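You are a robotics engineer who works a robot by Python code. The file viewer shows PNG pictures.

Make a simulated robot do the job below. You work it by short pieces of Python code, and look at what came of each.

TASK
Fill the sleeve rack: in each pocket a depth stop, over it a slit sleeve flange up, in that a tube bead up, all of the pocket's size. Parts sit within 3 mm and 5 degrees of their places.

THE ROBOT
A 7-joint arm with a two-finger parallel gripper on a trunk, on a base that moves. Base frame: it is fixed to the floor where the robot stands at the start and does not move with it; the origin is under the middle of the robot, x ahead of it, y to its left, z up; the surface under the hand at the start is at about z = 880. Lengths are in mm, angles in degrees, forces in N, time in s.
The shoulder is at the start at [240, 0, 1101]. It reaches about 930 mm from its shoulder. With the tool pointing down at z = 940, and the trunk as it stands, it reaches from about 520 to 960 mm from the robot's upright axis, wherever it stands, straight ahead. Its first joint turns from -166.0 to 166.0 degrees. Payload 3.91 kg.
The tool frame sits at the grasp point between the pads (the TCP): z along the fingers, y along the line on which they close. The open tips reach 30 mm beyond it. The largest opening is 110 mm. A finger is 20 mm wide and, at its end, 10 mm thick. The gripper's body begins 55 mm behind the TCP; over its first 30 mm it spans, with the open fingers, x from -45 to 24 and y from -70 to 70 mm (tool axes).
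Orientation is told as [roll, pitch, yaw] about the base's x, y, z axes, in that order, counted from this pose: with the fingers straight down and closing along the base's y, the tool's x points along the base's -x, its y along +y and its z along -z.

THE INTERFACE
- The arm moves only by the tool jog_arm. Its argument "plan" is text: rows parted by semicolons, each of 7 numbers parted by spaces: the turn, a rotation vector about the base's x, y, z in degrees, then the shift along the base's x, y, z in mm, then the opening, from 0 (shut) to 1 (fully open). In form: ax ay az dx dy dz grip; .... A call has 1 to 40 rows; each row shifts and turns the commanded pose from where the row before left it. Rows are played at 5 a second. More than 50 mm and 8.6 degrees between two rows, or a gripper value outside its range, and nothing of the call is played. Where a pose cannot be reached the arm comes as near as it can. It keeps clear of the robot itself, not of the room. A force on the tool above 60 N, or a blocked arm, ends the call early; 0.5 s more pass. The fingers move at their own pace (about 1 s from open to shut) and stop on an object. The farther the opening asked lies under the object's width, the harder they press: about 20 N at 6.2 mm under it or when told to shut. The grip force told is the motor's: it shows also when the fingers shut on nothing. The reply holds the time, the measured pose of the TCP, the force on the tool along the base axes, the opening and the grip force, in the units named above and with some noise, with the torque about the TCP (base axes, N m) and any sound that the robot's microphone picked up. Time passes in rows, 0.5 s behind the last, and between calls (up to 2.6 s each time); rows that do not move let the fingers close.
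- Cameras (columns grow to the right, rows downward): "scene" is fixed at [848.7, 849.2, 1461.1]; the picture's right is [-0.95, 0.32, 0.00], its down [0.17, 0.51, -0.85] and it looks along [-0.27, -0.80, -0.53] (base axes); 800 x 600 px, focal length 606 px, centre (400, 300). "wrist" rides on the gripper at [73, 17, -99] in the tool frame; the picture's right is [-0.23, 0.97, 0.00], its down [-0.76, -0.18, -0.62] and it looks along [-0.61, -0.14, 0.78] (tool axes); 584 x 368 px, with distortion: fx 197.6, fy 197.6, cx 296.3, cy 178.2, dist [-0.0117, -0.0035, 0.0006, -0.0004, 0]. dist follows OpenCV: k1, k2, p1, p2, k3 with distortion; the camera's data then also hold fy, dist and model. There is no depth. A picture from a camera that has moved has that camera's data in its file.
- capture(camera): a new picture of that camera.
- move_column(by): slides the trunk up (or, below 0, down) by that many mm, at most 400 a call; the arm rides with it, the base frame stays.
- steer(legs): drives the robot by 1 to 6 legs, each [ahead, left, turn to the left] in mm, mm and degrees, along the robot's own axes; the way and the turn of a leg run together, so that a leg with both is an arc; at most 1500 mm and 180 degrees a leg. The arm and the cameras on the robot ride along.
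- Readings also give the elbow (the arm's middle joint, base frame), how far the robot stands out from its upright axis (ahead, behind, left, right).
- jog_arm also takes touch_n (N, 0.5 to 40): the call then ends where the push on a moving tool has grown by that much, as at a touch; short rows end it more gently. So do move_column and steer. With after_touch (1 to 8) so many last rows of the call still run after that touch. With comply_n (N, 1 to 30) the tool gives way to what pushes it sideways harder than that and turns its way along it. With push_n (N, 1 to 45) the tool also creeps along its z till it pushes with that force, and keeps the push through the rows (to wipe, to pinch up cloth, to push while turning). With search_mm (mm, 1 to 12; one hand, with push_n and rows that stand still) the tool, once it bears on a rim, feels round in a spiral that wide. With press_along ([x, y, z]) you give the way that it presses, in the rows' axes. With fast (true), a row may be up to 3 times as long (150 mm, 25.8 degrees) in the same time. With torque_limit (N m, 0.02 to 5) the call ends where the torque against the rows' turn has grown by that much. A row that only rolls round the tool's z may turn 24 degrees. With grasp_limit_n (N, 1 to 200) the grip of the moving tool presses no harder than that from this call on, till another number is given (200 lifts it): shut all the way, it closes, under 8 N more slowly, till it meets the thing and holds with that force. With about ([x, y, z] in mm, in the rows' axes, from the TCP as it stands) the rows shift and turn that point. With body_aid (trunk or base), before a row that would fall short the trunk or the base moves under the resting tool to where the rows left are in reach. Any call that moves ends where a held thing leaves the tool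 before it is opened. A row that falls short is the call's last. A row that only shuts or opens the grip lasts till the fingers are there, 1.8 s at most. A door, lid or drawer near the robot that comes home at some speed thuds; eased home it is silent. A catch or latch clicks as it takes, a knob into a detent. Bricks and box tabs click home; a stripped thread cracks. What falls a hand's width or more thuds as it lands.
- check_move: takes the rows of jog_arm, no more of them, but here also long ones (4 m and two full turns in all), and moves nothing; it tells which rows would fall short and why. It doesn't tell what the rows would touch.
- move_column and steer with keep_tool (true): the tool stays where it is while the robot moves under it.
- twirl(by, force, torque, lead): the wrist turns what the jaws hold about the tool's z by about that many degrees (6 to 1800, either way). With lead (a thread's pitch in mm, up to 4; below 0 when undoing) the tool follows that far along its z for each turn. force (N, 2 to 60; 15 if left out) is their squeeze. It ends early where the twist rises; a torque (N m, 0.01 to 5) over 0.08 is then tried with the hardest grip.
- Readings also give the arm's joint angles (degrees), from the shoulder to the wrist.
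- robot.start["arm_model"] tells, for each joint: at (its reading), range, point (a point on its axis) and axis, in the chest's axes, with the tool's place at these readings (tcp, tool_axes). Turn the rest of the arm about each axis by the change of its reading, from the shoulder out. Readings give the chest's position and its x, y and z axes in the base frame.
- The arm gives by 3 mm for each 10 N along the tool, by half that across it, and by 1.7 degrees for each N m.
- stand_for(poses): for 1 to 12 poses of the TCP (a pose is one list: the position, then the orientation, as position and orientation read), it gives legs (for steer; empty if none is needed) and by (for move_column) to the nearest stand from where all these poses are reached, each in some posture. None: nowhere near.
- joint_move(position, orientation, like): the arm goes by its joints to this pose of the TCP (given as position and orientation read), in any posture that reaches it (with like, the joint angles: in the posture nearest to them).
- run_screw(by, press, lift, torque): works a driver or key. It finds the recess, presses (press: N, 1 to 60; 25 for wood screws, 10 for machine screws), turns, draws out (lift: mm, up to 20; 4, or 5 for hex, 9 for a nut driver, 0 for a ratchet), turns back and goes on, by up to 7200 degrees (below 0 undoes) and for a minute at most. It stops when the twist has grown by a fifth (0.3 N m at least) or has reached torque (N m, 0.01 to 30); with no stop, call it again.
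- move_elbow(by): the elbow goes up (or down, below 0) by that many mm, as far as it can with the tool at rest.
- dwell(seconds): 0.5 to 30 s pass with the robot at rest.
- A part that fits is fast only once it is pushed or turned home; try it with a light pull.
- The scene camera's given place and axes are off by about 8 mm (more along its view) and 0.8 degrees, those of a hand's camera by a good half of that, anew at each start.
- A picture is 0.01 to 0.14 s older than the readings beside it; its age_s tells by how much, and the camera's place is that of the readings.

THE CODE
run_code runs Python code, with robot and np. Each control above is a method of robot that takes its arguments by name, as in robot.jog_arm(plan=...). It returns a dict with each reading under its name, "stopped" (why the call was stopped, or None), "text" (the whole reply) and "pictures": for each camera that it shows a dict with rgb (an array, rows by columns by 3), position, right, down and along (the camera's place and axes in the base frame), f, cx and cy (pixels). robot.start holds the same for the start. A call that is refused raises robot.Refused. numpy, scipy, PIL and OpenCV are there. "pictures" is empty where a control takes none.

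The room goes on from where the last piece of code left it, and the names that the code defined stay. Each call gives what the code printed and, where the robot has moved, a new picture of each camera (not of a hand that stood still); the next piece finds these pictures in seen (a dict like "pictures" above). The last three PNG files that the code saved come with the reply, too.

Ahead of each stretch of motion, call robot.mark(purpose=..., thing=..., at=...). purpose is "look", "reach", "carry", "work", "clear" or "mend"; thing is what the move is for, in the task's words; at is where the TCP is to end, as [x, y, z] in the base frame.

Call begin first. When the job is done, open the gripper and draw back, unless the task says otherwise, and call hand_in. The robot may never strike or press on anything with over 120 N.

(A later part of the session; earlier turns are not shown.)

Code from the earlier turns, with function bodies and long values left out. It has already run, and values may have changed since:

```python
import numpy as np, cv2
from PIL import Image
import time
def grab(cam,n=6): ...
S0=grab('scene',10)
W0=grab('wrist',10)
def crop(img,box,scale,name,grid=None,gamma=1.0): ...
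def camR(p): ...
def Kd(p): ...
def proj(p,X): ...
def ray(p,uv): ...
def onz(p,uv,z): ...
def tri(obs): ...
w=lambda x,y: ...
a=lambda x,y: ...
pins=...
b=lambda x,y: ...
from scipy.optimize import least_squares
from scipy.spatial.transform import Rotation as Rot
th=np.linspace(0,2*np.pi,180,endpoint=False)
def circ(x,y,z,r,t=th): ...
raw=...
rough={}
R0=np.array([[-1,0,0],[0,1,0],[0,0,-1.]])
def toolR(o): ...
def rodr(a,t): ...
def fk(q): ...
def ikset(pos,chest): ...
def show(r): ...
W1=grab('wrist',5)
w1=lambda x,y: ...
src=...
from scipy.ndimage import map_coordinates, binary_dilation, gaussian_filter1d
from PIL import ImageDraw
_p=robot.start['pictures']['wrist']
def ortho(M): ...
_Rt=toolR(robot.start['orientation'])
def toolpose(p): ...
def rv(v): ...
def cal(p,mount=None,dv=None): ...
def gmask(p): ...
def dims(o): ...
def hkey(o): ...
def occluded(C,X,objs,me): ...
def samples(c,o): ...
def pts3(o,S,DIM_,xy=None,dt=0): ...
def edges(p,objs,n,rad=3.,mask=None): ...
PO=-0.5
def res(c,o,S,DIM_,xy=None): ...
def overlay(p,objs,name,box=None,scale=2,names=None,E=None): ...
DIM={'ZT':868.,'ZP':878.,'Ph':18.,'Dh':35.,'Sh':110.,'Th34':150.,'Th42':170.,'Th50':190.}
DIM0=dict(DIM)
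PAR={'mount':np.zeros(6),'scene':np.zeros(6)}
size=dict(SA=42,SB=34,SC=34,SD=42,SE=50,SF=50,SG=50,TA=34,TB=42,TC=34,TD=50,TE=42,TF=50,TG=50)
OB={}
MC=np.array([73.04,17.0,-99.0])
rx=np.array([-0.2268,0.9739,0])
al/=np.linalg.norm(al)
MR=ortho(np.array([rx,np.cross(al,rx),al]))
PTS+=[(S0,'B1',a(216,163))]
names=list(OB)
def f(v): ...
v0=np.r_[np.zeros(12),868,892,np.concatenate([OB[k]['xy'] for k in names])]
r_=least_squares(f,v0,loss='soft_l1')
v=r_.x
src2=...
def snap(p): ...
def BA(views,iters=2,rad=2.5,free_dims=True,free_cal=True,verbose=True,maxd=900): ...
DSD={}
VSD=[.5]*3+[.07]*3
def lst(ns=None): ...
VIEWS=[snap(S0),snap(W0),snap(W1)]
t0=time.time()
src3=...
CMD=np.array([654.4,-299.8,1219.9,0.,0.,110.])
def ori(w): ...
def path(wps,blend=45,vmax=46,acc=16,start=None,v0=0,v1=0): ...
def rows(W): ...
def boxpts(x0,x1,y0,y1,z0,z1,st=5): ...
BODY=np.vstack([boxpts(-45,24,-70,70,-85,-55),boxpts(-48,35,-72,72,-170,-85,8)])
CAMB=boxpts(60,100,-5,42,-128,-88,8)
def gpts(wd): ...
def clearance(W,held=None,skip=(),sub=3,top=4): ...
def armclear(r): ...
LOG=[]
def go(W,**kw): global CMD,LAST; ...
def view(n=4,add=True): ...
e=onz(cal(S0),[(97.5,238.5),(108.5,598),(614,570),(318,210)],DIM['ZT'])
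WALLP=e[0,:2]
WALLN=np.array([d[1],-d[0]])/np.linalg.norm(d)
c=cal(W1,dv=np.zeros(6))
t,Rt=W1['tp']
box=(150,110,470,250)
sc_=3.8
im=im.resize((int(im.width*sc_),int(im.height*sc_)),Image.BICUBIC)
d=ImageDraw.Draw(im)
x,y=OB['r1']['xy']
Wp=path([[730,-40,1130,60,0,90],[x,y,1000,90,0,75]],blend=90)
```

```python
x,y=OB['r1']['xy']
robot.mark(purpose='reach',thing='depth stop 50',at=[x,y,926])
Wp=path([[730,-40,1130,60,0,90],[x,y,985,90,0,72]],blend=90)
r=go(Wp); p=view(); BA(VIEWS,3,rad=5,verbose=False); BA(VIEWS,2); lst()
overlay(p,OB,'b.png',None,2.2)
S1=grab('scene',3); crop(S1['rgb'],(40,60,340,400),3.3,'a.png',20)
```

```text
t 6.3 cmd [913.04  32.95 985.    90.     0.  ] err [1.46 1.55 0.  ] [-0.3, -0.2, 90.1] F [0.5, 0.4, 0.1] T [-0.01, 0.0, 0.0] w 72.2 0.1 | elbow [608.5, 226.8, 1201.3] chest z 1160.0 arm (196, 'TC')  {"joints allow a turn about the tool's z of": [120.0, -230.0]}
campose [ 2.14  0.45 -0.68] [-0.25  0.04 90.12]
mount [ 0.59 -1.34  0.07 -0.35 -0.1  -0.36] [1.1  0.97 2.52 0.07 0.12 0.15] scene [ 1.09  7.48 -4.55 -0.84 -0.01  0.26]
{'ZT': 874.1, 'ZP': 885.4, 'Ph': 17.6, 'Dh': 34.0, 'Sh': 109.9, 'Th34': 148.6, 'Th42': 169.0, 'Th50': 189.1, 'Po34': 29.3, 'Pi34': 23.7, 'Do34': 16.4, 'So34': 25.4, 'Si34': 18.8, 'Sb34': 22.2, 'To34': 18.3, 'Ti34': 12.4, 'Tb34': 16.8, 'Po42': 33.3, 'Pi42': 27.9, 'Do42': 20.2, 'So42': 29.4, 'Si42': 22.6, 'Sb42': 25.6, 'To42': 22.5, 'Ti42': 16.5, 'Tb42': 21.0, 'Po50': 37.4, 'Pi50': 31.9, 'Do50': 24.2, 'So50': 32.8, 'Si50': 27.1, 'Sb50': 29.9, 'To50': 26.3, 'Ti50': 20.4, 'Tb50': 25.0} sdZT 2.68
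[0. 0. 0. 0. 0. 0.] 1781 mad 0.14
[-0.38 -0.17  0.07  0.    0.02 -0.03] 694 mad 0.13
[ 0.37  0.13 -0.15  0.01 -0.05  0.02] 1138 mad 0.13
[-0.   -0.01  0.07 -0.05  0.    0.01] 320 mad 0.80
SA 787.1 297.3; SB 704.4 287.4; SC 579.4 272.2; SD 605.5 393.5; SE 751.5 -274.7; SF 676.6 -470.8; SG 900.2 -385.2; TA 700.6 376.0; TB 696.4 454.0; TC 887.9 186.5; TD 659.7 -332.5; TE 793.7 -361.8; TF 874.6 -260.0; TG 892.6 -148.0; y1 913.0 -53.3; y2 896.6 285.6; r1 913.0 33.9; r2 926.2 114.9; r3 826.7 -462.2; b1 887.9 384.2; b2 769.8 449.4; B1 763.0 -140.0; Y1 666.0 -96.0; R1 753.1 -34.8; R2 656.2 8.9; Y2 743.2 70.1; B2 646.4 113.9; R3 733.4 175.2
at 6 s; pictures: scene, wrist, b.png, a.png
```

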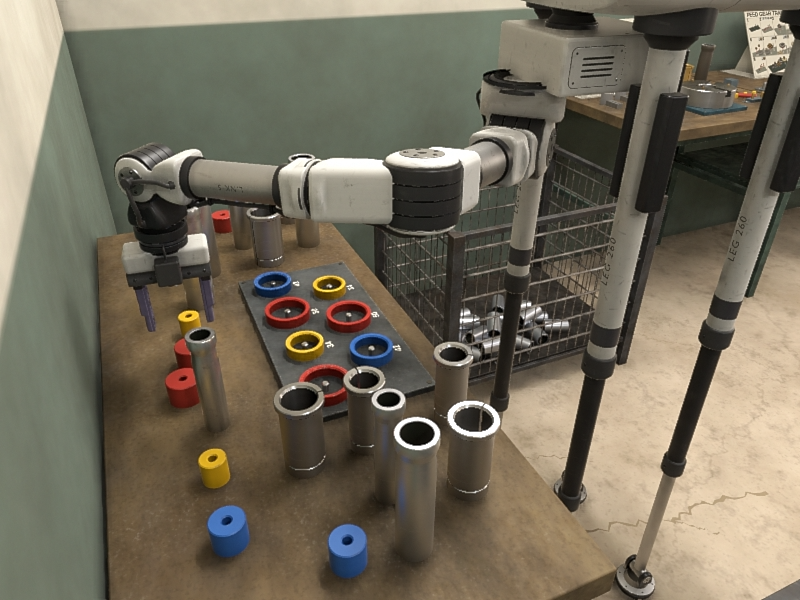

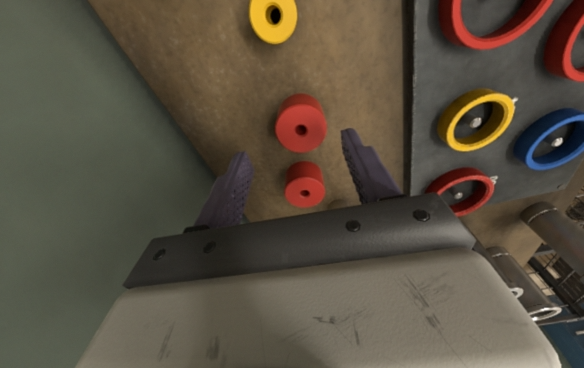

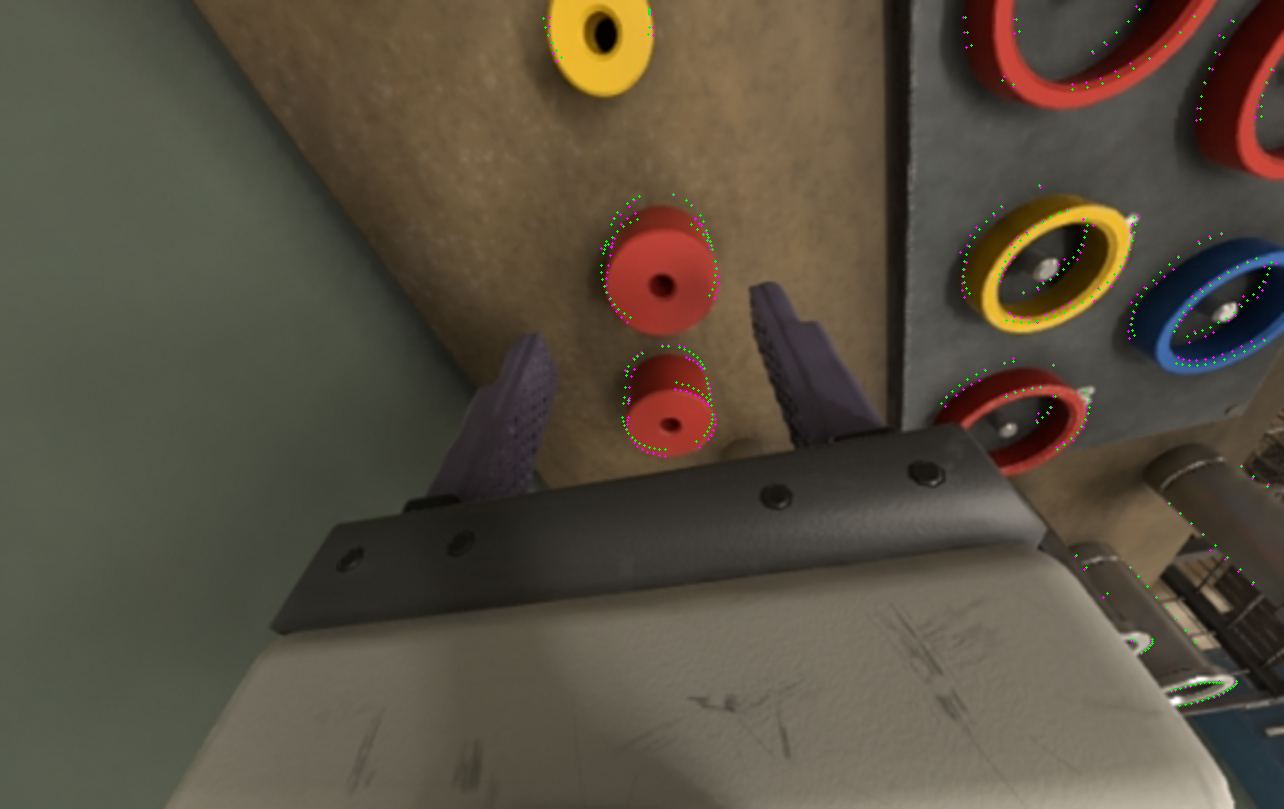

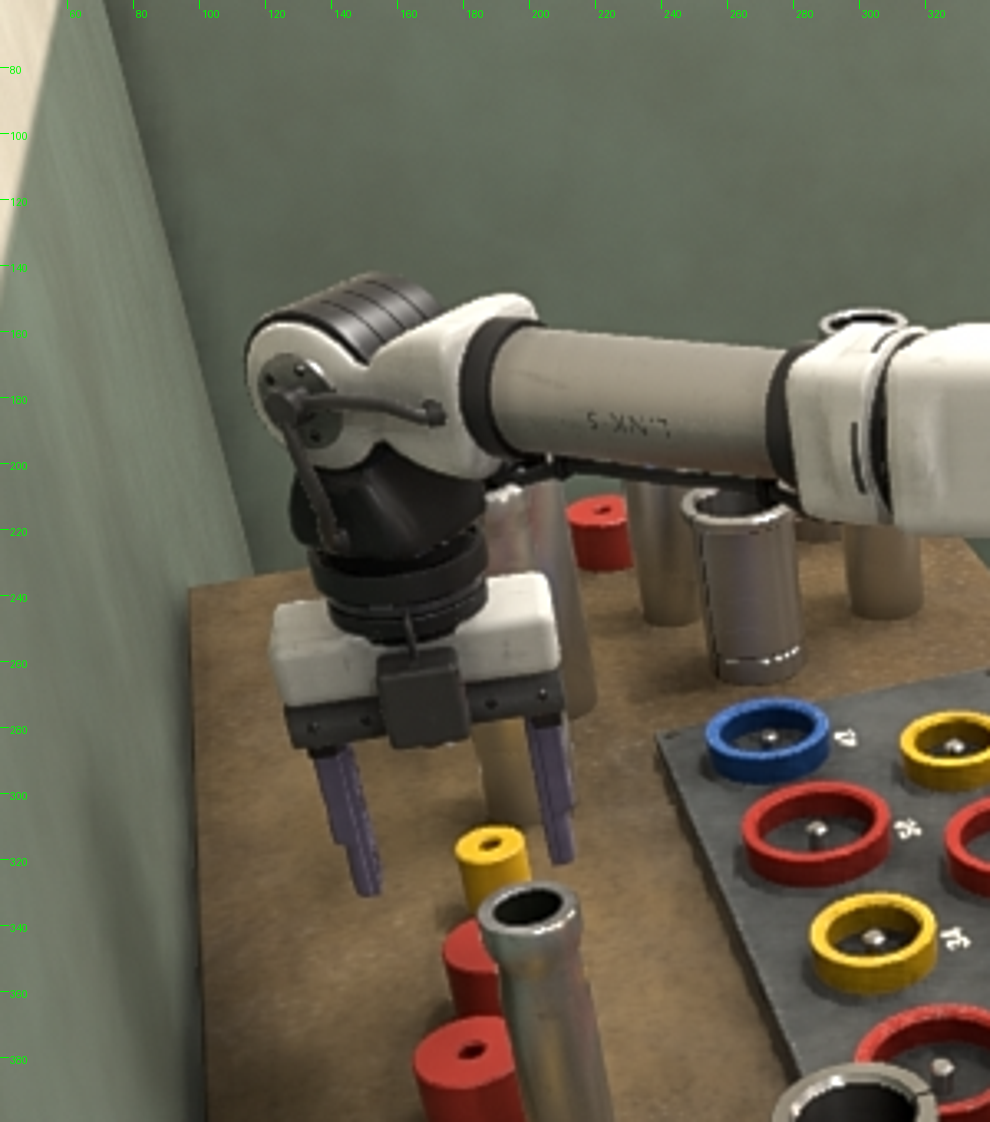

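```python
def coarse(p,rng=10,st=1.):
    p['dv']=np.zeros(6); c=cal(p); Xs=[];Ns=[]
    if 'mask' not in p: p['mask']=gmask(p)
    for n,o in p['objs'].items():
        L=samples(c,o)
        if not L: continue
        keys=sorted({l[0] for l in L}); S=dict(keys=keys,ki=np.array([keys.index(l[0]) for l in L]),t=np.array([l[1] for l in L]),fr=np.array([l[2] for l in L]),side=np.array([l[3] for l in L]))
        X=pts3(o,S,DIM); cc=(X-c['position'])@camR(c).T; ok=(cc[:,2]>20)&(np.hypot(cc[:,0],cc[:,1])<1.9*cc[:,2])&~occluded(c['position'],X,p['objs'],n)
        u=proj(c,X); tn=proj(c,pts3(o,S,DIM,dt=1e-3))-u; tn/=np.linalg.norm(tn,axis=1)[:,None]
        Xs.append(X[ok]); Ns.append(np.c_[tn[:,1],-tn[:,0]][ok])
    X=np.vstack(Xs);N=np.vstack(Ns); im=cv2.GaussianBlur(p['rgb'].astype(np.float32),(0,0),.8)
    gy,gx=np.gradient(im,axis=(0,1)); gx[p['mask']]=0; gy[p['mask']]=0; best=(-1,0,0)
    for dx in np.arange(-rng,rng+.1,st):
        for dy in np.arange(-rng,rng+.1,st):
            u=np.round(proj(c,X-[dx,dy,0])+PO).astype(int); ok=(u[:,0]>=0)&(u[:,0]<584)&(u[:,1]>=0)&(u[:,1]<368); u=u[ok]
            s=np.minimum(np.linalg.norm(gx[u[:,1],u[:,0]]*N[ok,:1]+gy[u[:,1],u[:,0]]*N[ok,1:],axis=1),20).sum()
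            if s>best[0]: best=(s,dx,dy)
    p['dv'][:2]=best[1:]; return best
OB['SG']['xy']=np.array([900.3,-390.7])
print(coarse(p))
BA(VIEWS,4); lst()
p.pop('mask'); overlay(p,OB,'b.png',None,2.2)
def fingover(pic,p,box,sc_,name):
    c=cal(pic); t,Rt=p['tp']; t=t+p['dv'][:3]; Rt=rv(p['dv'][3:])@Rt; wd=p['r']['grip_width']
    im=Image.fromarray(pic['rgb'].astype(np.uint8)).crop(box); im=im.resize((int(im.width*sc_),int(im.height*sc_)),Image.BICUBIC); d=ImageDraw.Draw(im)
    for sg in(-1,1):
        P=np.array([[x,sg*(wd/2+y),z] for x in(-10,10) for y,z in[(0,30),(10,30),(0,15),(0,0),(0,-15),(0,-30),(0,-55)]])
        for x,y in (proj(c,t+P@Rt.T)-box[:2])*sc_: d.ellipse([x-2,y-2,x+2,y+2],fill=(0,255,0))
    im.save(name)
fingover(S1,p,(115,230,225,340),9,'a.png'); fingover(W1,W1,(150,110,470,250),3.8,'c.png')
```

```text
(np.float64(7452.632592848577), np.float64(1.0), np.float64(-6.0))
mount [ 3.6   1.56  0.35 -0.37 -0.09 -0.36] [1.08 0.94 2.52 0.07 0.12 0.14] scene [-3.23  9.53 -3.24 -0.75  0.03  0.32]
{'ZT': 873.7, 'ZP': 885.4, 'Ph': 17.5, 'Dh': 34.1, 'Sh': 109.3, 'Th34': 148.8, 'Th42': 168.8, 'Th50': 189.0, 'Po34': 29.3, 'Pi34': 23.7, 'Do34': 16.3, 'So34': 25.3, 'Si34': 19.0, 'Sb34': 22.0, 'To34': 18.3, 'Ti34': 12.4, 'Tb34': 16.9, 'Po42': 33.4, 'Pi42': 27.8, 'Do42': 20.3, 'So42': 29.4, 'Si42': 22.8, 'Sb42': 25.8, 'To42': 22.5, 'Ti42': 16.5, 'Tb42': 21.1, 'Po50': 37.4, 'Pi50': 31.8, 'Do50': 24.2, 'So50': 33.1, 'Si50': 26.9, 'Sb50': 29.9, 'To50': 26.3, 'Ti50': 20.4, 'Tb50': 25.1} sdZT 2.66
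[0. 0. 0. 0. 0. 0.] 1779 mad 0.13
[-0.41 -0.11  0.11 -0.    0.03 -0.03] 695 mad 0.13
[ 0.43  0.16 -0.13  0.01 -0.03  0.03] 1140 mad 0.13
[ 0.01 -0.12  0.01 -0.01  0.01 -0.02] 449 mad 0.13
SA 783.2 298.3; SB 700.2 288.2; SC 575.0 272.9; SD 600.8 394.4; SE 748.4 -271.9; SF 673.6 -468.1; SG 896.9 -388.1; TA 696.6 377.9; TB 692.1 455.4; TC 884.3 188.8; TD 656.7 -329.6; TE 790.8 -358.9; TF 871.5 -257.2; TG 889.5 -145.7; y1 910.0 -50.8; y2 893.0 288.0; r1 909.6 36.7; r2 922.8 117.3; r3 823.5 -459.1; b1 884.2 386.5; b2 765.8 451.5; B1 759.7 -137.1; Y1 662.7 -93.2; R1 749.7 -32.1; R2 652.9 11.6; Y2 739.8 72.8; B2 643.0 116.5; R3 730.0 177.8
at 6 s; pictures: b.png, a.png, c.png
```

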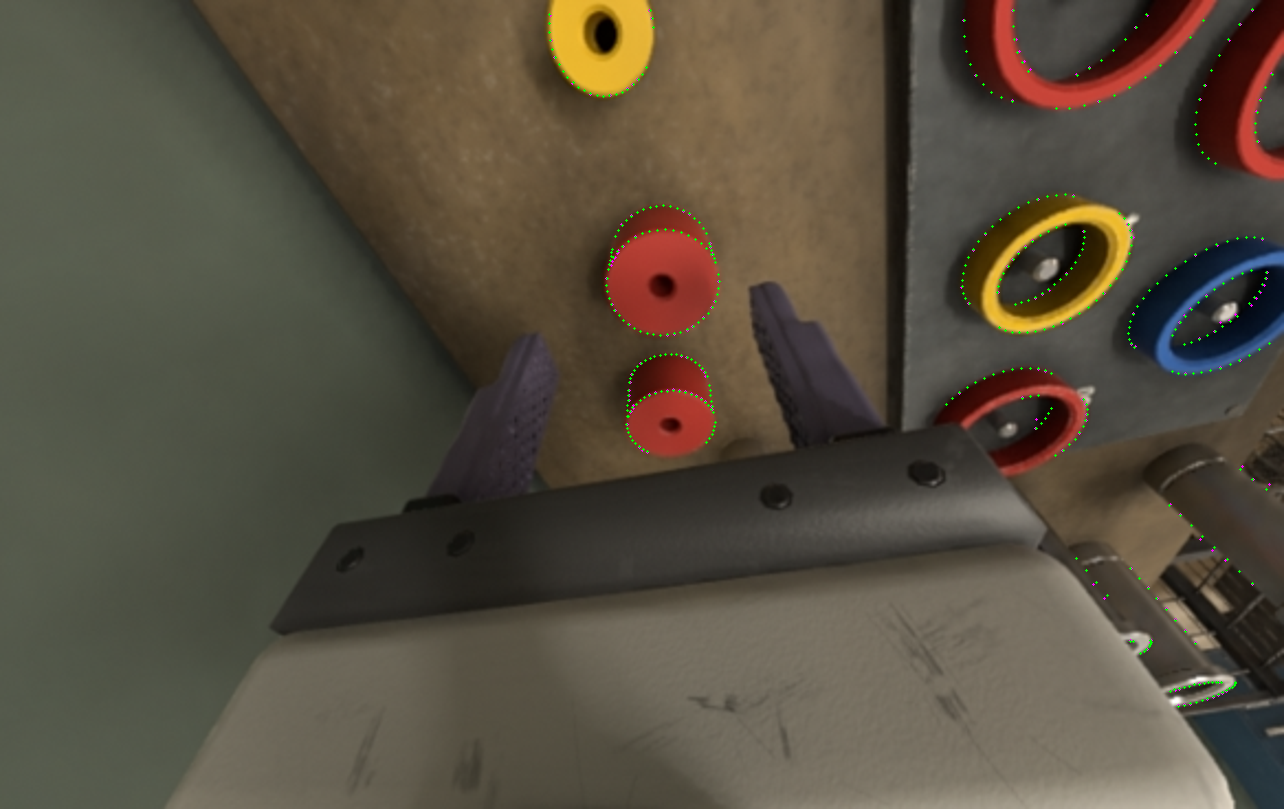

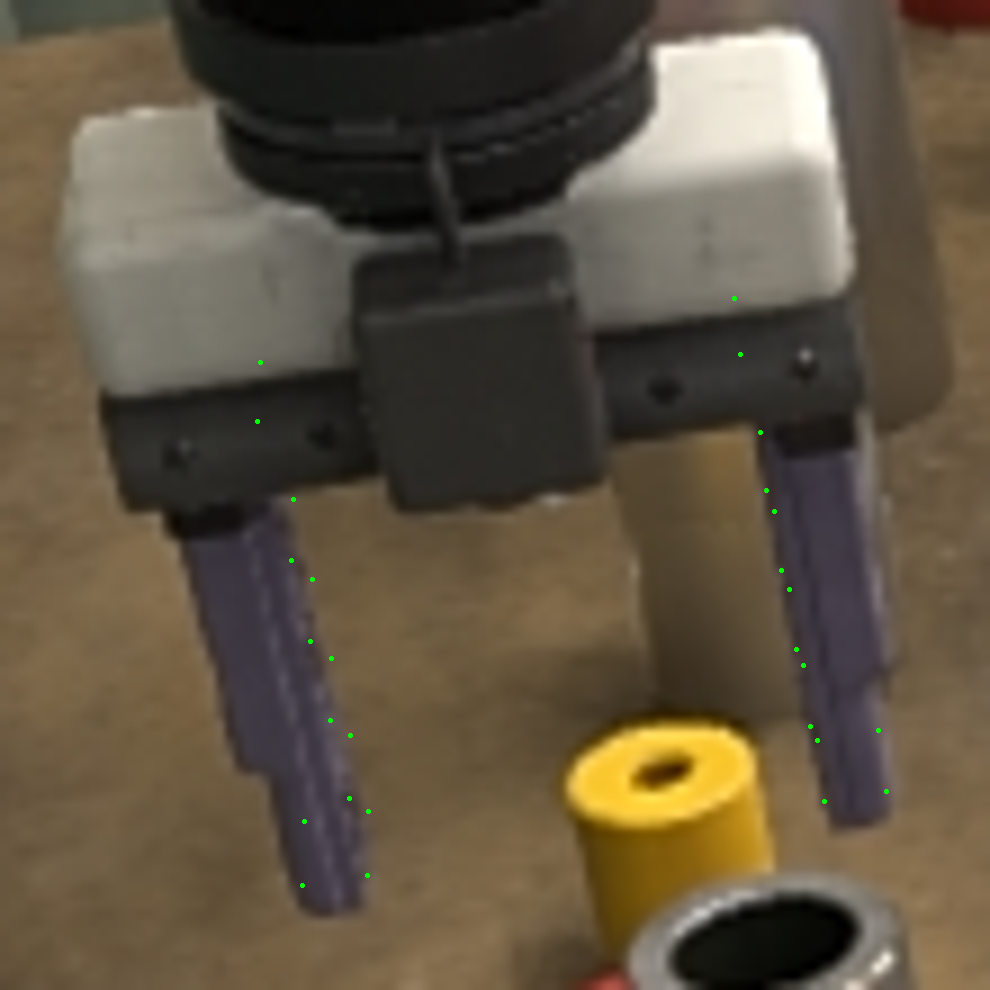

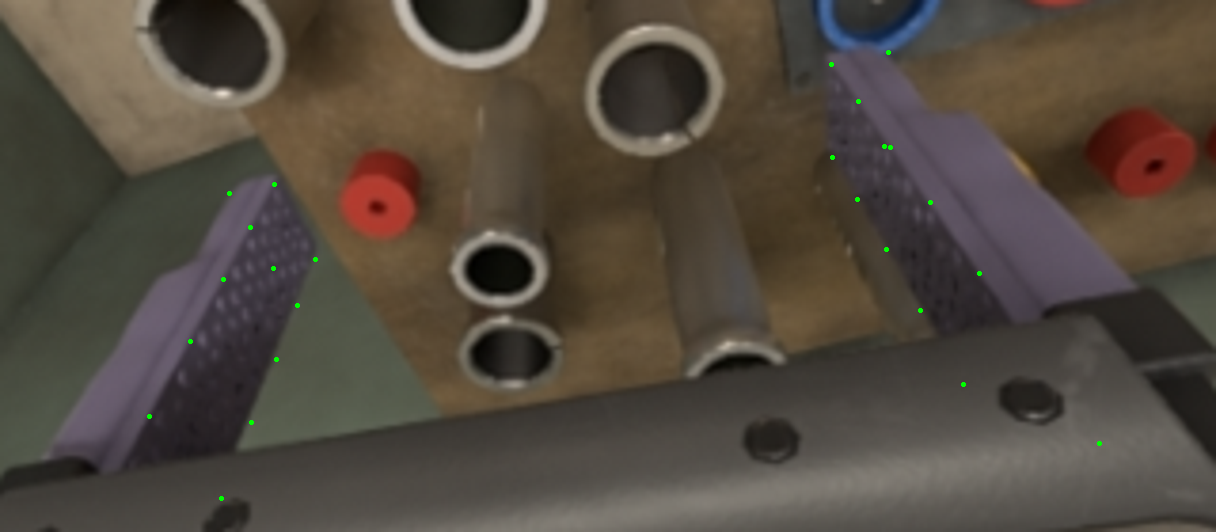

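```python
fp=np.array([[10,55,30],[10,-55,30],[-10,55,30],[-10,-55,30],[10,65,30],[10,-65,30]],float)
fu=np.array([(826,52),(279,174),(829,142),(319,246),(880,43),(236,183)])/3.8+[150,110]
t,Rt=W1['tp']
r_=least_squares(lambda m:(proj(cal(W1,np.r_[m,PAR['mount'][3:]],np.zeros(6)),t+fp@Rt.T)-fu).ravel(),np.zeros(3)); print(r_.x,r_.fun)
t,Rt=p['tp']; P=t+np.array([[-10,-41.1,30],[-10,41.1,30]])@Rt.T
su=np.array([(335,915),(862,826)])/9+[115,230]
r2_=least_squares(lambda d:(proj(cal(S1),P+[d[0],0,d[1]])-su).ravel(),np.zeros(2)); print(r2_.x,r2_.fun)
src2=src2.replace("x=np.r_[PAR['mount'],","x=np.r_[PAR['mount']-M0,").replace("sd=np.r_[[3]*3,","sd=np.r_[MSD,"); exec(src2)
M0=np.r_[r_.x[:2],-4.7,0,0,0]; MSD=[1.2,.8,.5]
BA(VIEWS,3); lst()
fingover(S1,p,(115,230,225,340),9,'a.png'); fingover(W1,W1,(150,110,470,250),3.8,'c.png')
crop(p['rgb'],(430,75,584,180),7,'b.png',gamma=.7)
```

```text
[ 3.12  1.47 -3.57] [-0.03  0.31  0.09 -0.57 -0.41  0.84  0.27  0.26  0.32 -0.44 -0.24 -0.38]
[ 0.64 -6.09] [ 0.44 -0.26 -0.47  0.24]
mount [ 3.64  1.61 -4.63 -0.37 -0.08 -0.37] [0.83 0.62 0.5  0.07 0.1  0.12] scene [-3.19  9.38  1.5  -0.76  0.03  0.32]
{'ZT': 878.7, 'ZP': 890.3, 'Ph': 17.5, 'Dh': 34.1, 'Sh': 109.3, 'Th34': 148.8, 'Th42': 168.8, 'Th50': 189.0, 'Po34': 29.3, 'Pi34': 23.7, 'Do34': 16.3, 'So34': 25.3, 'Si34': 19.0, 'Sb34': 22.0, 'To34': 18.3, 'Ti34': 12.4, 'Tb34': 16.8, 'Po42': 33.4, 'Pi42': 27.8, 'Do42': 20.3, 'So42': 29.4, 'Si42': 22.8, 'Sb42': 25.8, 'To42': 22.5, 'Ti42': 16.5, 'Tb42': 21.0, 'Po50': 37.4, 'Pi50': 31.8, 'Do50': 24.2, 'So50': 33.1, 'Si50': 26.9, 'Sb50': 29.9, 'To50': 26.3, 'Ti50': 20.4, 'Tb50': 25.1} sdZT 0.93
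[0. 0. 0. 0. 0. 0.] 1779 mad 0.13
[-0.41 -0.11  0.09 -0.    0.03 -0.03] 694 mad 0.13
[ 0.44  0.16 -0.13  0.01 -0.03  0.04] 1140 mad 0.13
[-0.01 -0.12 -0.03 -0.01  0.01 -0.02] 449 mad 0.13
SA 783.2 298.3; SB 700.2 288.2; SC 575.0 272.9; SD 600.9 394.4; SE 748.3 -272.0; SF 673.5 -468.1; SG 896.8 -388.1; TA 696.6 377.9; TB 692.2 455.4; TC 884.3 188.7; TD 656.7 -329.6; TE 790.7 -358.9; TF 871.4 -257.2; TG 889.4 -145.6; y1 910.0 -50.8; y2 893.0 287.9; r1 909.6 36.7; r2 922.8 117.3; r3 823.4 -459.2; b1 884.2 386.4; b2 765.8 451.5; B1 759.7 -137.1; Y1 662.7 -93.3; R1 749.7 -32.2; R2 652.9 11.6; Y2 739.8 72.8; B2 643.0 116.5; R3 730.0 177.7
at 6 s; pictures: a.png, c.png, b.png
```

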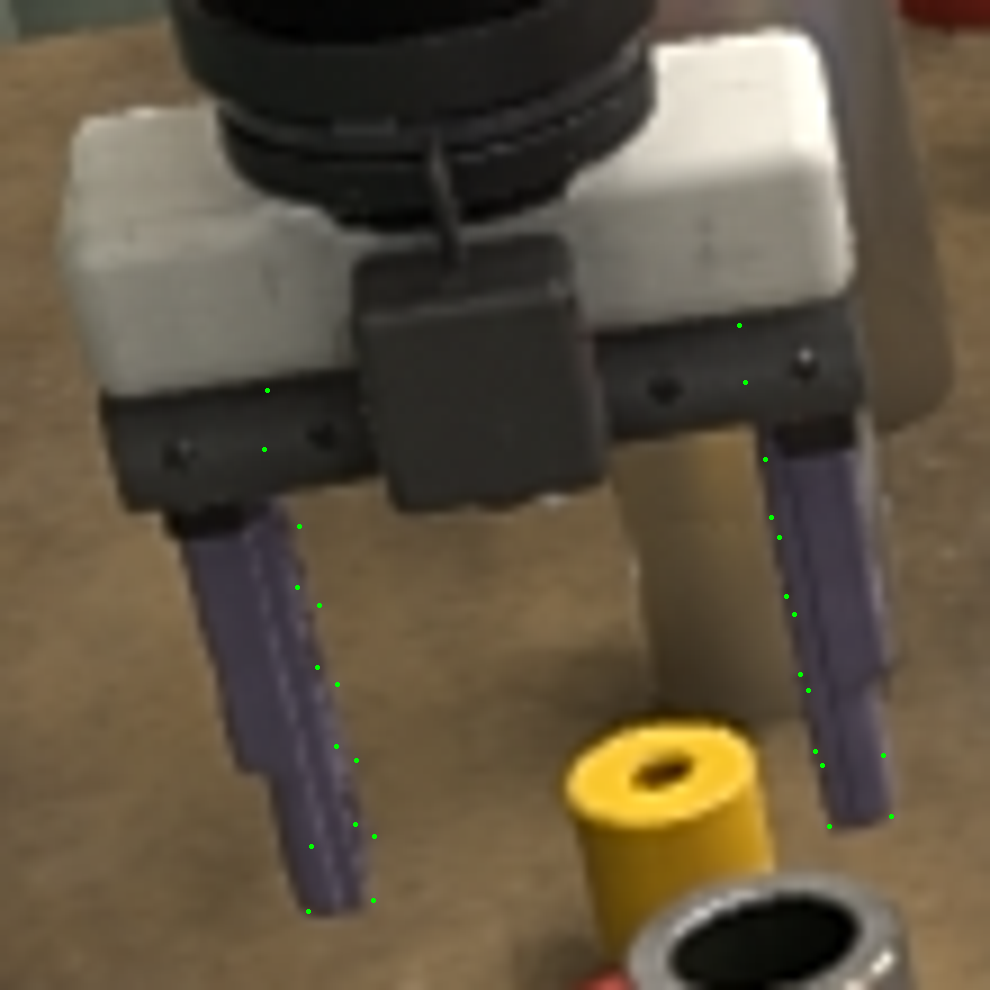

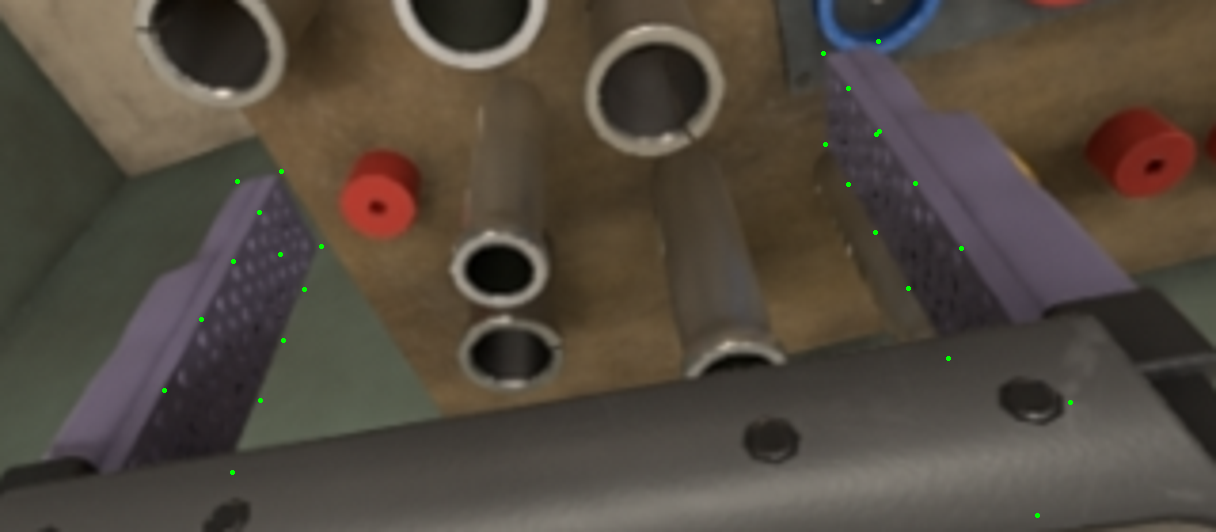

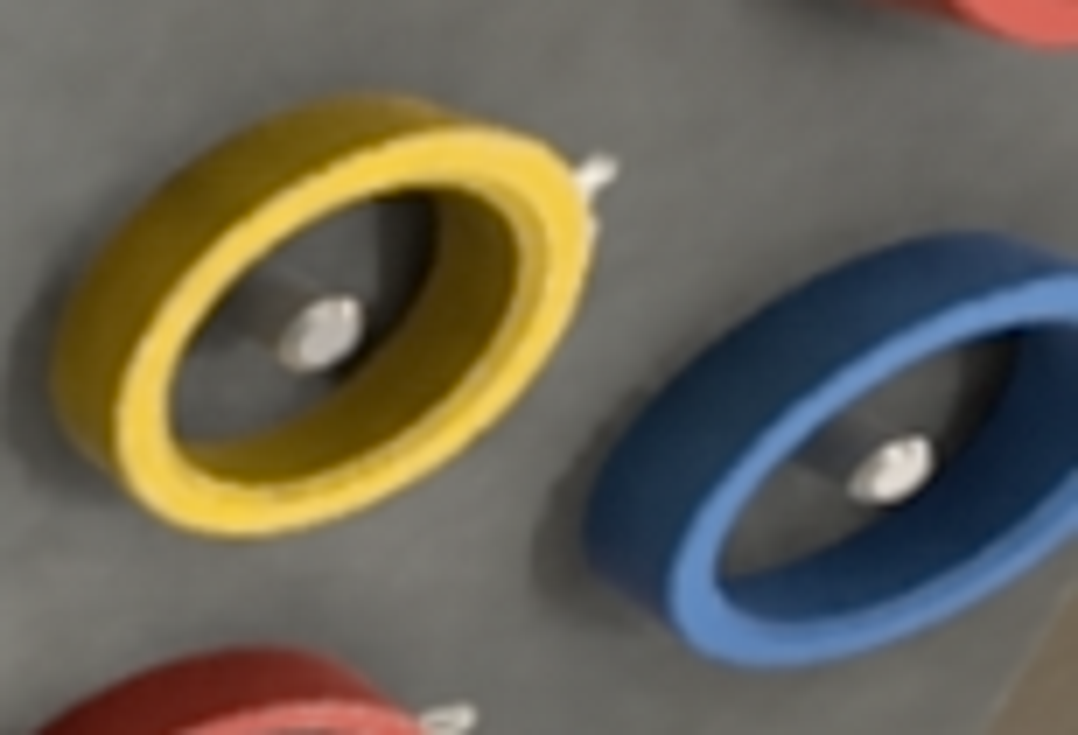

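```python
src4=r'''
HELD=None
def actual(p):
    t,Rt=p['tp']; return t+p['dv'][:3],rv(p['dv'][3:])@Rt
def heldobj(p):
    t,Rt=actual(p); o=OB[HELD[0]]; X=t+Rt@HELD[2]
    return dict(kind=o['kind'],size=o['size'],xy=X[:2].copy(),base=float(X[2]))
def look(n=4,verbose=False):
    global OFF
    p=view(n); p['dv']=np.zeros(6); p['mask']=gmask(p); p['mask0']=p['mask'].copy()
    if HELD:
        o=heldobj(p); z0,z1,r=dims(o); m=np.zeros((368,584),np.uint8)
        cv2.fillConvexPoly(m,cv2.convexHull(np.round(proj(cal(p),np.vstack([circ(*o['xy'],z0,DIM.get('%sb%d'%(o['kind'],o['size']),r)+1),circ(*o['xy'],z1,r+1)]))).astype(np.int32)),1)
        p['mask']=p['mask']|(cv2.dilate(m,np.ones((7,7),np.uint8))>0)
    BA(VIEWS,2,verbose=verbose)
    t,Rt=actual(p); OFF=t-CMD[:3]; c=cal(p); rr=[]
    for k in p['objs']:
        S=edges(p,p['objs'],k)
        if S is not None: rr+=list(res(c,p['objs'][k],S,DIM))
    print('off',OFF,'rpy',Rot.from_matrix(Rt@R0.T).as_euler('xyz',degrees=True),'dv',p['dv'],'n',len(rr),'mad %.2f'%np.median(np.abs(rr)),'mount',PAR['mount'])
    return p
def fitone(p,o,objs=None,mask=None,freez=False,name='X'):
    o=dict(o); o['xy']=o['xy'].copy(); o['base']=dims(o)[0]; q=dict(p); c=cal(p); z00=o['base']
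    if mask is not None: q['mask']=mask
    ob=dict(objs or {}); ob[name]=o
    for rad in(4,2.5,2):
        S=edges(q,ob,name,rad)
        if S is None: return None
        wt=np.clip(S['g']/12,.4,1)
        r=least_squares(lambda v:np.r_[wt*res(c,dict(o,base=v[2]),S,DIM,v[:2]),(v[2]-z00)*(.3 if freez else 100)],np.r_[o['xy'],o['base']],loss='cauchy',f_scale=.5)
        o['xy']=r.x[:2].copy(); o['base']=float(r.x[2])
    o['n']=len(S['t']); o['mad']=float(np.median(np.abs(r.fun))); return o
def inhand(p,freez=True):
    o=fitone(p,heldobj(p),mask=p['mask0'],freez=freez); t,Rt=actual(p)
    print('in hand (tool)',Rt.T@(np.r_[o['xy'],o['base']]-t),'expected',HELD[2],'n',o['n'],'mad %.2f'%o['mad']); return o
def wp(x,y,z,yaw=None,tilt=None,w=None):
    return [x-OFF[0],y-OFF[1],z-OFF[2],CMD[3] if yaw is None else yaw,CMD[4] if tilt is None else tilt,CMD[5] if w is None else w]
def setw(W,w):
    e=W[-1].copy(); e[5]=w; return np.vstack([W,e])
def chk(W,skip=(),mn=5):
    c=clearance(W,held=HELD,skip=skip); t=robot.check_move(plan=rows(W))['text']; print(len(W)-1,'rows',c,t)
    assert t.startswith('every row'),'reach'; assert c[0][1]>=mn,'clearance'
def grasp(n,overlap,mn=4,**kw):
    global HELD
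    o=OB[n]; z0,z1,r=dims(o); ax=ori(CMD).apply([0,0,-1.]); tgt=np.r_[o['xy'],z1-overlap/2]-ax*(30-overlap/2)
    W=path([wp(*tgt)],vmax=25,acc=10); chk(W,mn=mn)
    r=go(setw(W,0),**kw); Rt=ori(CMD).as_matrix()@R0
    OB[n]=dict(o,held=True,xy=np.array([5000.,5000.])); HELD=(n,tgt[2]-z0,Rt.T@(np.r_[o['xy'],z0]-tgt)); return r
'''
exec(src4)
OFF=actual(p)[0]-CMD[:3]; print(OFF)
r=grasp('r1',13)
assert 42<r['grip_width']<50
x,y=OB['R2']['xy']; zs=DIM['ZP']+HELD[1]
robot.mark(purpose='carry',thing='depth stop 50',at=[x,y,zs])
W=path([[*CMD[:2],988,*CMD[3:]],wp(x,y,984),wp(x,y,zs+25)],blend=[35,15]); chk(W)
r=go(W); p=look(); o=inhand(p); lst(['R2']); print(o, fitone(p,OB['R2'],p['objs'],name='R2'))
overlay(p,p['objs'],'b.png',None,2.2); overlay(dict(p,mask=p['mask0']),{'X':o},'a.png',(220,90,400,240),6)
```

```text
[ 1.79  0.88 -0.37]
5 rows [('r1/fing', 10.0, 5.0), ('r2/fing', 50.3, 5.0), ('TG/cam', 52.6, 0.3), ('wall/', 57.9, 0.0)] every row is in reach
t 8.9 cmd [907.77  35.8  930.14  90.     0.  ] err [ 0.93  0.   -1.14] [-0.2, -0.2, 90.1] F [0.4, -0.1, 0.4] T [0.0, -0.02, -0.02] w 48.0 20.6 | elbow [606.6, 229.8, 1172.9] chest z 1160.0 arm (153, 'TC')  {"joints allow a turn about the tool's z of": [120.0, -220.0]}
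10 rows [('R2/part', 7.9, 10.0), ('R1/part', 26.4, 7.0), ('Y2/part', 26.7, 6.3), ('R2/fing', 29.0, 10.0)] every row is in reach
t 11.4 cmd [651.08  10.7  966.77  90.     0.  ] err [-1.08  0.6   1.23] [0.0, 0.1, 90.1] F [0.3, 0.2, -0.7] T [-0.01, -0.02, 0.01] w 48.0 20.0 | elbow [464.0, 315.4, 1214.9] chest z 1159.9 arm (217, 'SC')  {"joints allow a turn about the tool's z of": [140.0, -200.0]}
campose [ 0.05 -1.86 -0.07] [-0.08  0.17 90.01]
off [-0.59 -0.69  0.52] rpy [ 0.    0.13 90.02] dv [-0.07 -0.06 -0.06  0.01  0.04 -0.03] n 268 mad 0.13 mount [ 3.69  1.64 -4.63 -0.38 -0.08 -0.41]
in hand (tool) [ 0.14 -0.11 49.13] expected [ 0.    0.   51.08] n 49 mad 0.13
R2 652.9 11.6
{'kind': 'D', 'size': 50, 'xy': array([650.59,   9.75]), 'base': 918.1648466308316, 'n': 49, 'mad': 0.13482631698632142} {'kind': 'P', 'size': 50, 'xy': array([652.82,  11.6 ]), 'base': 890.5050262542013, 'sd': array([0.45, 0.48]), 'n': 27, 'mad': 0.23843395256297262}
at 11 s; pictures: scene, wrist, b.png, a.png
```

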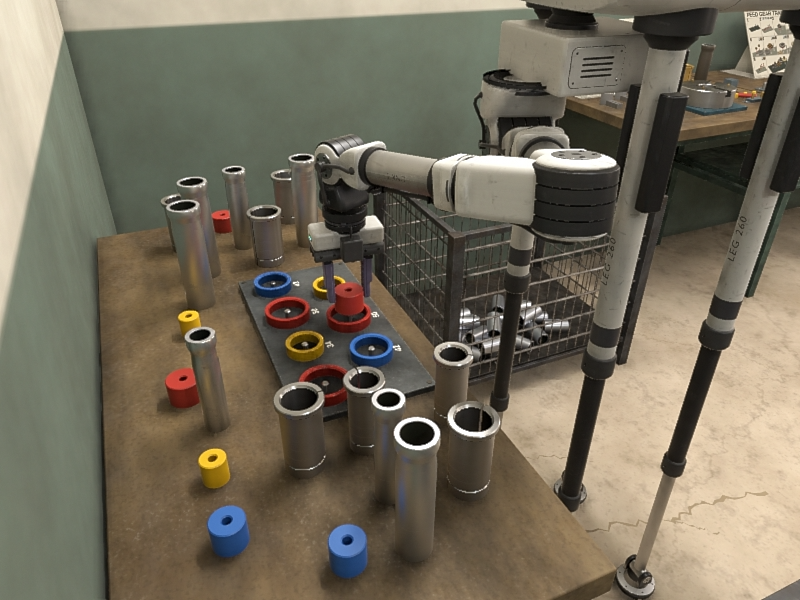

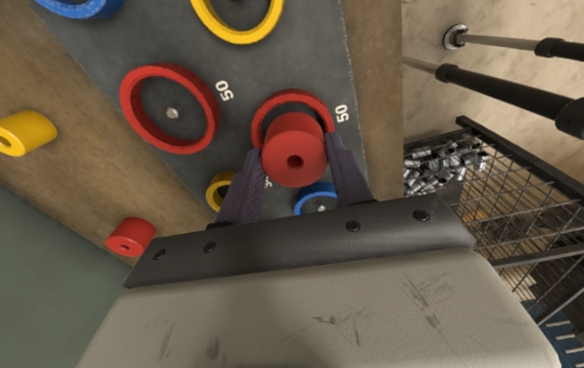

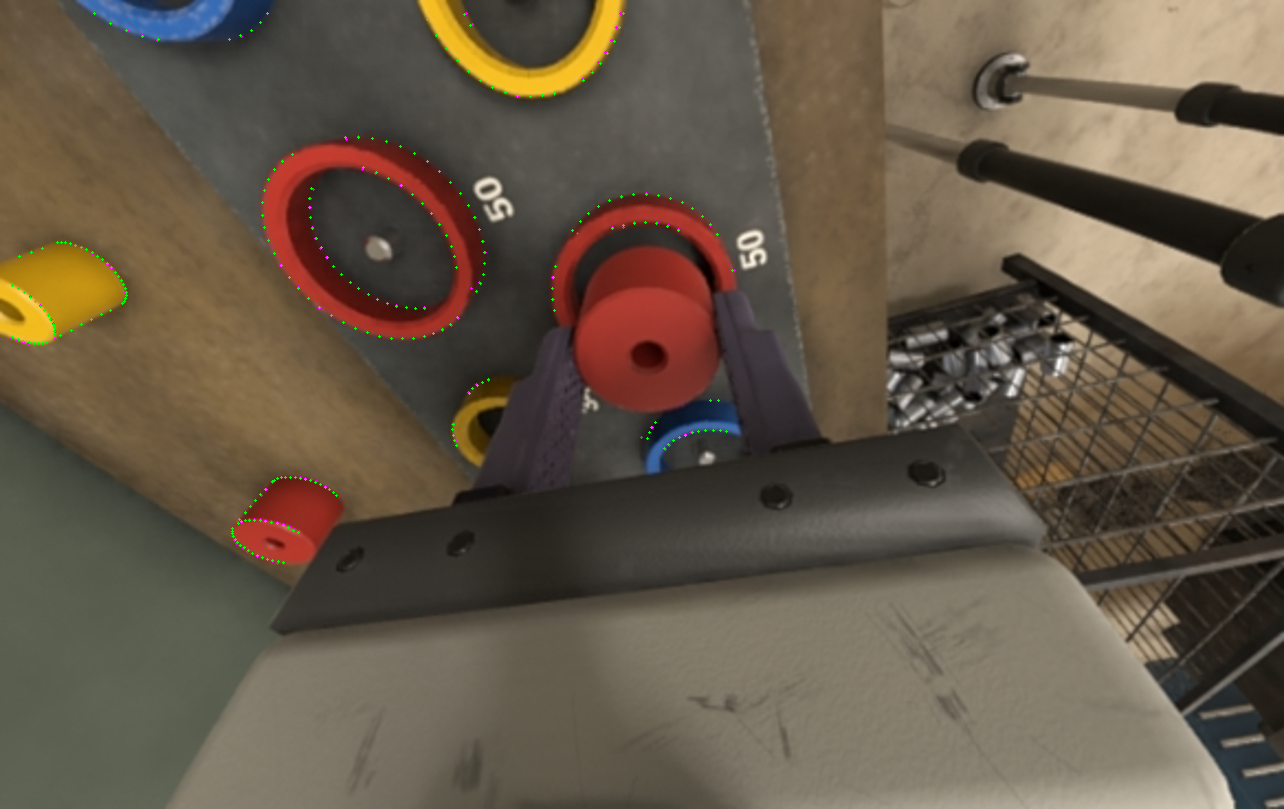

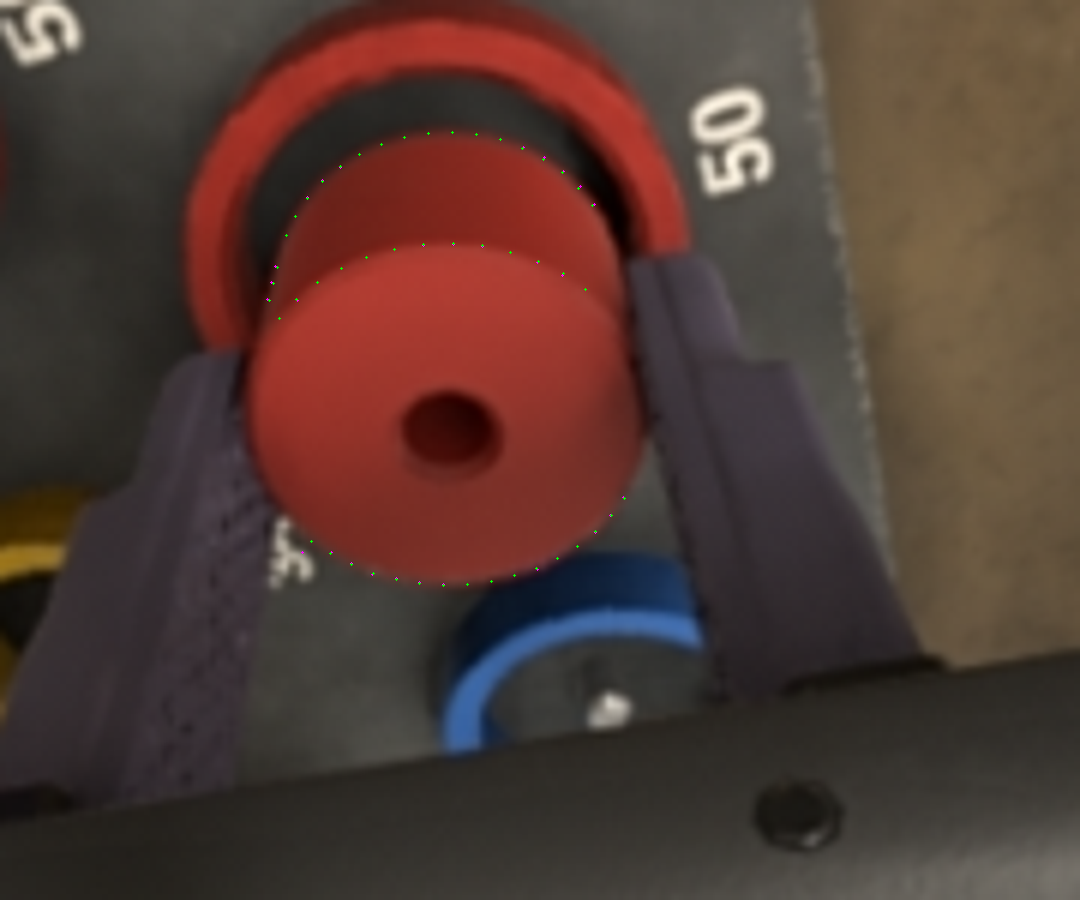

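```python
src5=r'''
def lower(o,xy,zseat,first=4,over=2.,touch=5,step=5,**kw):
    global CMD
    d=np.array(xy)-o['xy']; print('shift',d); A=CMD.copy(); B=A.copy(); B[:2]+=d; B[2]-=first
    dz=o['base']-zseat; ztcp=A[2]+OFF[2]-dz; n=int(np.ceil((dz+over-first)/step)); W=[A,B]
    for z in np.linspace(B[2],A[2]-dz-over,n+1)[1:]: e=B.copy(); e[2]=z; W.append(e)
    r=go(np.array(W),touch_n=touch,**kw)
    if r['stopped']: CMD[2]=r['position'][2]-OFF[2]-0.3*max(r['force'][2],0)
    print('above seat %.1f'%(r['position'][2]-ztcp)); r['gap']=r['position'][2]-ztcp; r['zt']=ztcp
    return r
'''
exec(src5)
r=lower(o,OB['R2']['xy'],DIM['ZP']); print(r['text'])
```

```text
shift [2.28 1.88]
t 12.9 cmd [653.36  12.58 937.11  90.     0.  ] err [-1.96  0.02 17.19] [0.0, 0.1, 90.1] F [-1.3, -0.4, -1.5] T [-0.02, 0.01, -0.03] w 48.0 19.7 | elbow [469.7, 317.8, 1206.4] chest z 1159.9 arm (207, 'SC') STOP stopped in row 5: the force on the tool changed by as much as was asked; the commanded pose now lies on the row's line, as far along as the tool got {"joints allow a turn about the tool's z of": [140.0, -200.0], 'stopped in row 5': "the force on the tool changed by as much as was asked; the commanded pose now lies on the row's line, as far along as the tool got"}
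above seat 14.7
t: 12.9
position: [651.4, 12.6, 954.3]
orientation: [0.0, 0.1, 90.1]
force: [-1.3, -0.4, -1.5]
torque: [-0.02, 0.01, -0.03]
grip_width: 48.0
finger_force: 19.7
joint angles: [-76.1, 97.6, 93.0, 140.6, 87.5, 82.2, 25.8]
elbow: [469.7, 317.8, 1206.4]
joints allow a turn about the tool's z of: [140.0, -200.0]
trunk travel left (down, up): [-675.0, 7.0]
robot x, y, heading: [107.5, -18.8, 0.1]
stands out: [603.0, 340.0, 407.0, 340.0]
chest position: [246.0, -20.4, 1159.9]
chest axes: [[1.0, 0.0, -0.0001], [0.0, 1.0, 0.0], [0.0001, 0.0, 1.0]]
stopped in row 5: the force on the tool changed by as much as was asked; the commanded pose now lies on the row's line, as far along as the tool got
at 13 s; pictures: scene, wrist
```

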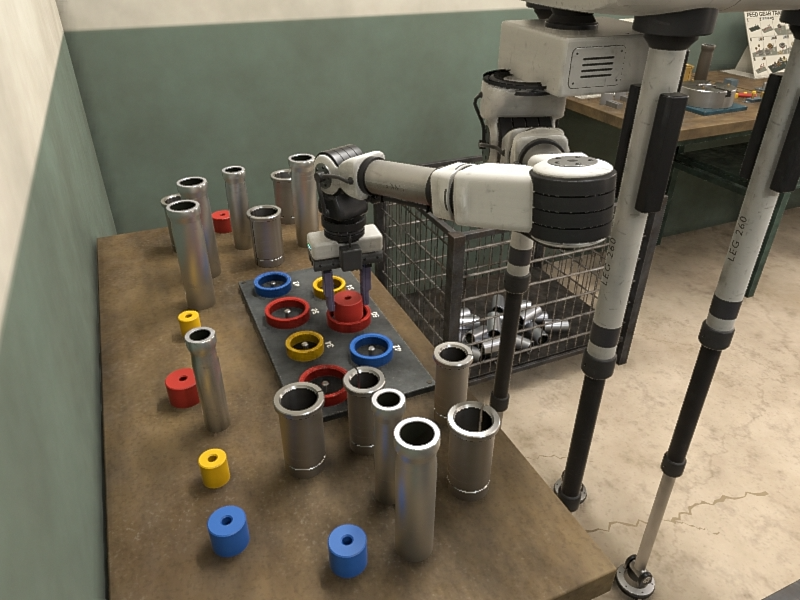

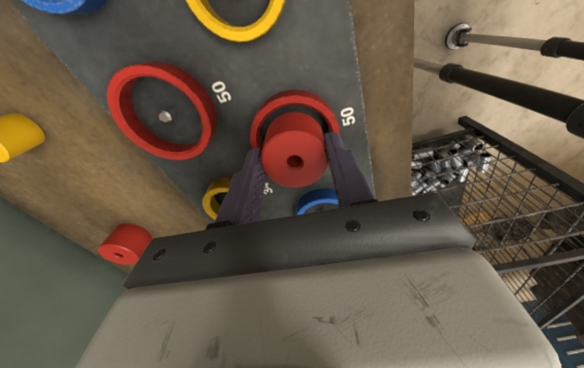

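```python
p=look(); o=inhand(p); lst(['R2']); print(o, fitone(p,OB['R2'],p['objs'],name='R2'))
S1=grab('scene',4); print(fitone(S1,o))
crop(S1['rgb'],(255,270,385,340),8,'a.png',10); crop(p['rgb'],(100,55,350,195),5,'b.png',10,gamma=.8)
```

```text
campose [ 0.16 -2.13 -0.38] [-0.05  0.25 90.14]
off [-0.62 -0.85 -0.2 ] rpy [ 0.01  0.16 90.06] dv [ 0.28  0.2  -0.27  0.01  0.03 -0.06] n 237 mad 0.13 mount [ 3.59  1.48 -4.63 -0.38 -0.1  -0.42]
in hand (tool) [ 0.   -0.27 49.15] expected [ 0.    0.   51.08] n 51 mad 0.13
R2 652.8 11.6
{'kind': 'D', 'size': 50, 'xy': array([653.  ,  11.59]), 'base': 904.4299215415319, 'n': 51, 'mad': 0.12918182936217784} {'kind': 'P', 'size': 50, 'xy': array([652.65,  11.54]), 'base': 890.5920812020349, 'sd': array([0.43, 0.47]), 'n': 25, 'mad': 0.2330644062795762}
{'kind': 'D', 'size': 50, 'xy': array([653.5 ,  15.82]), 'base': 904.4299206796153, 'n': 79, 'mad': 0.403237212879467}
at 13 s; pictures: a.png, b.png
```

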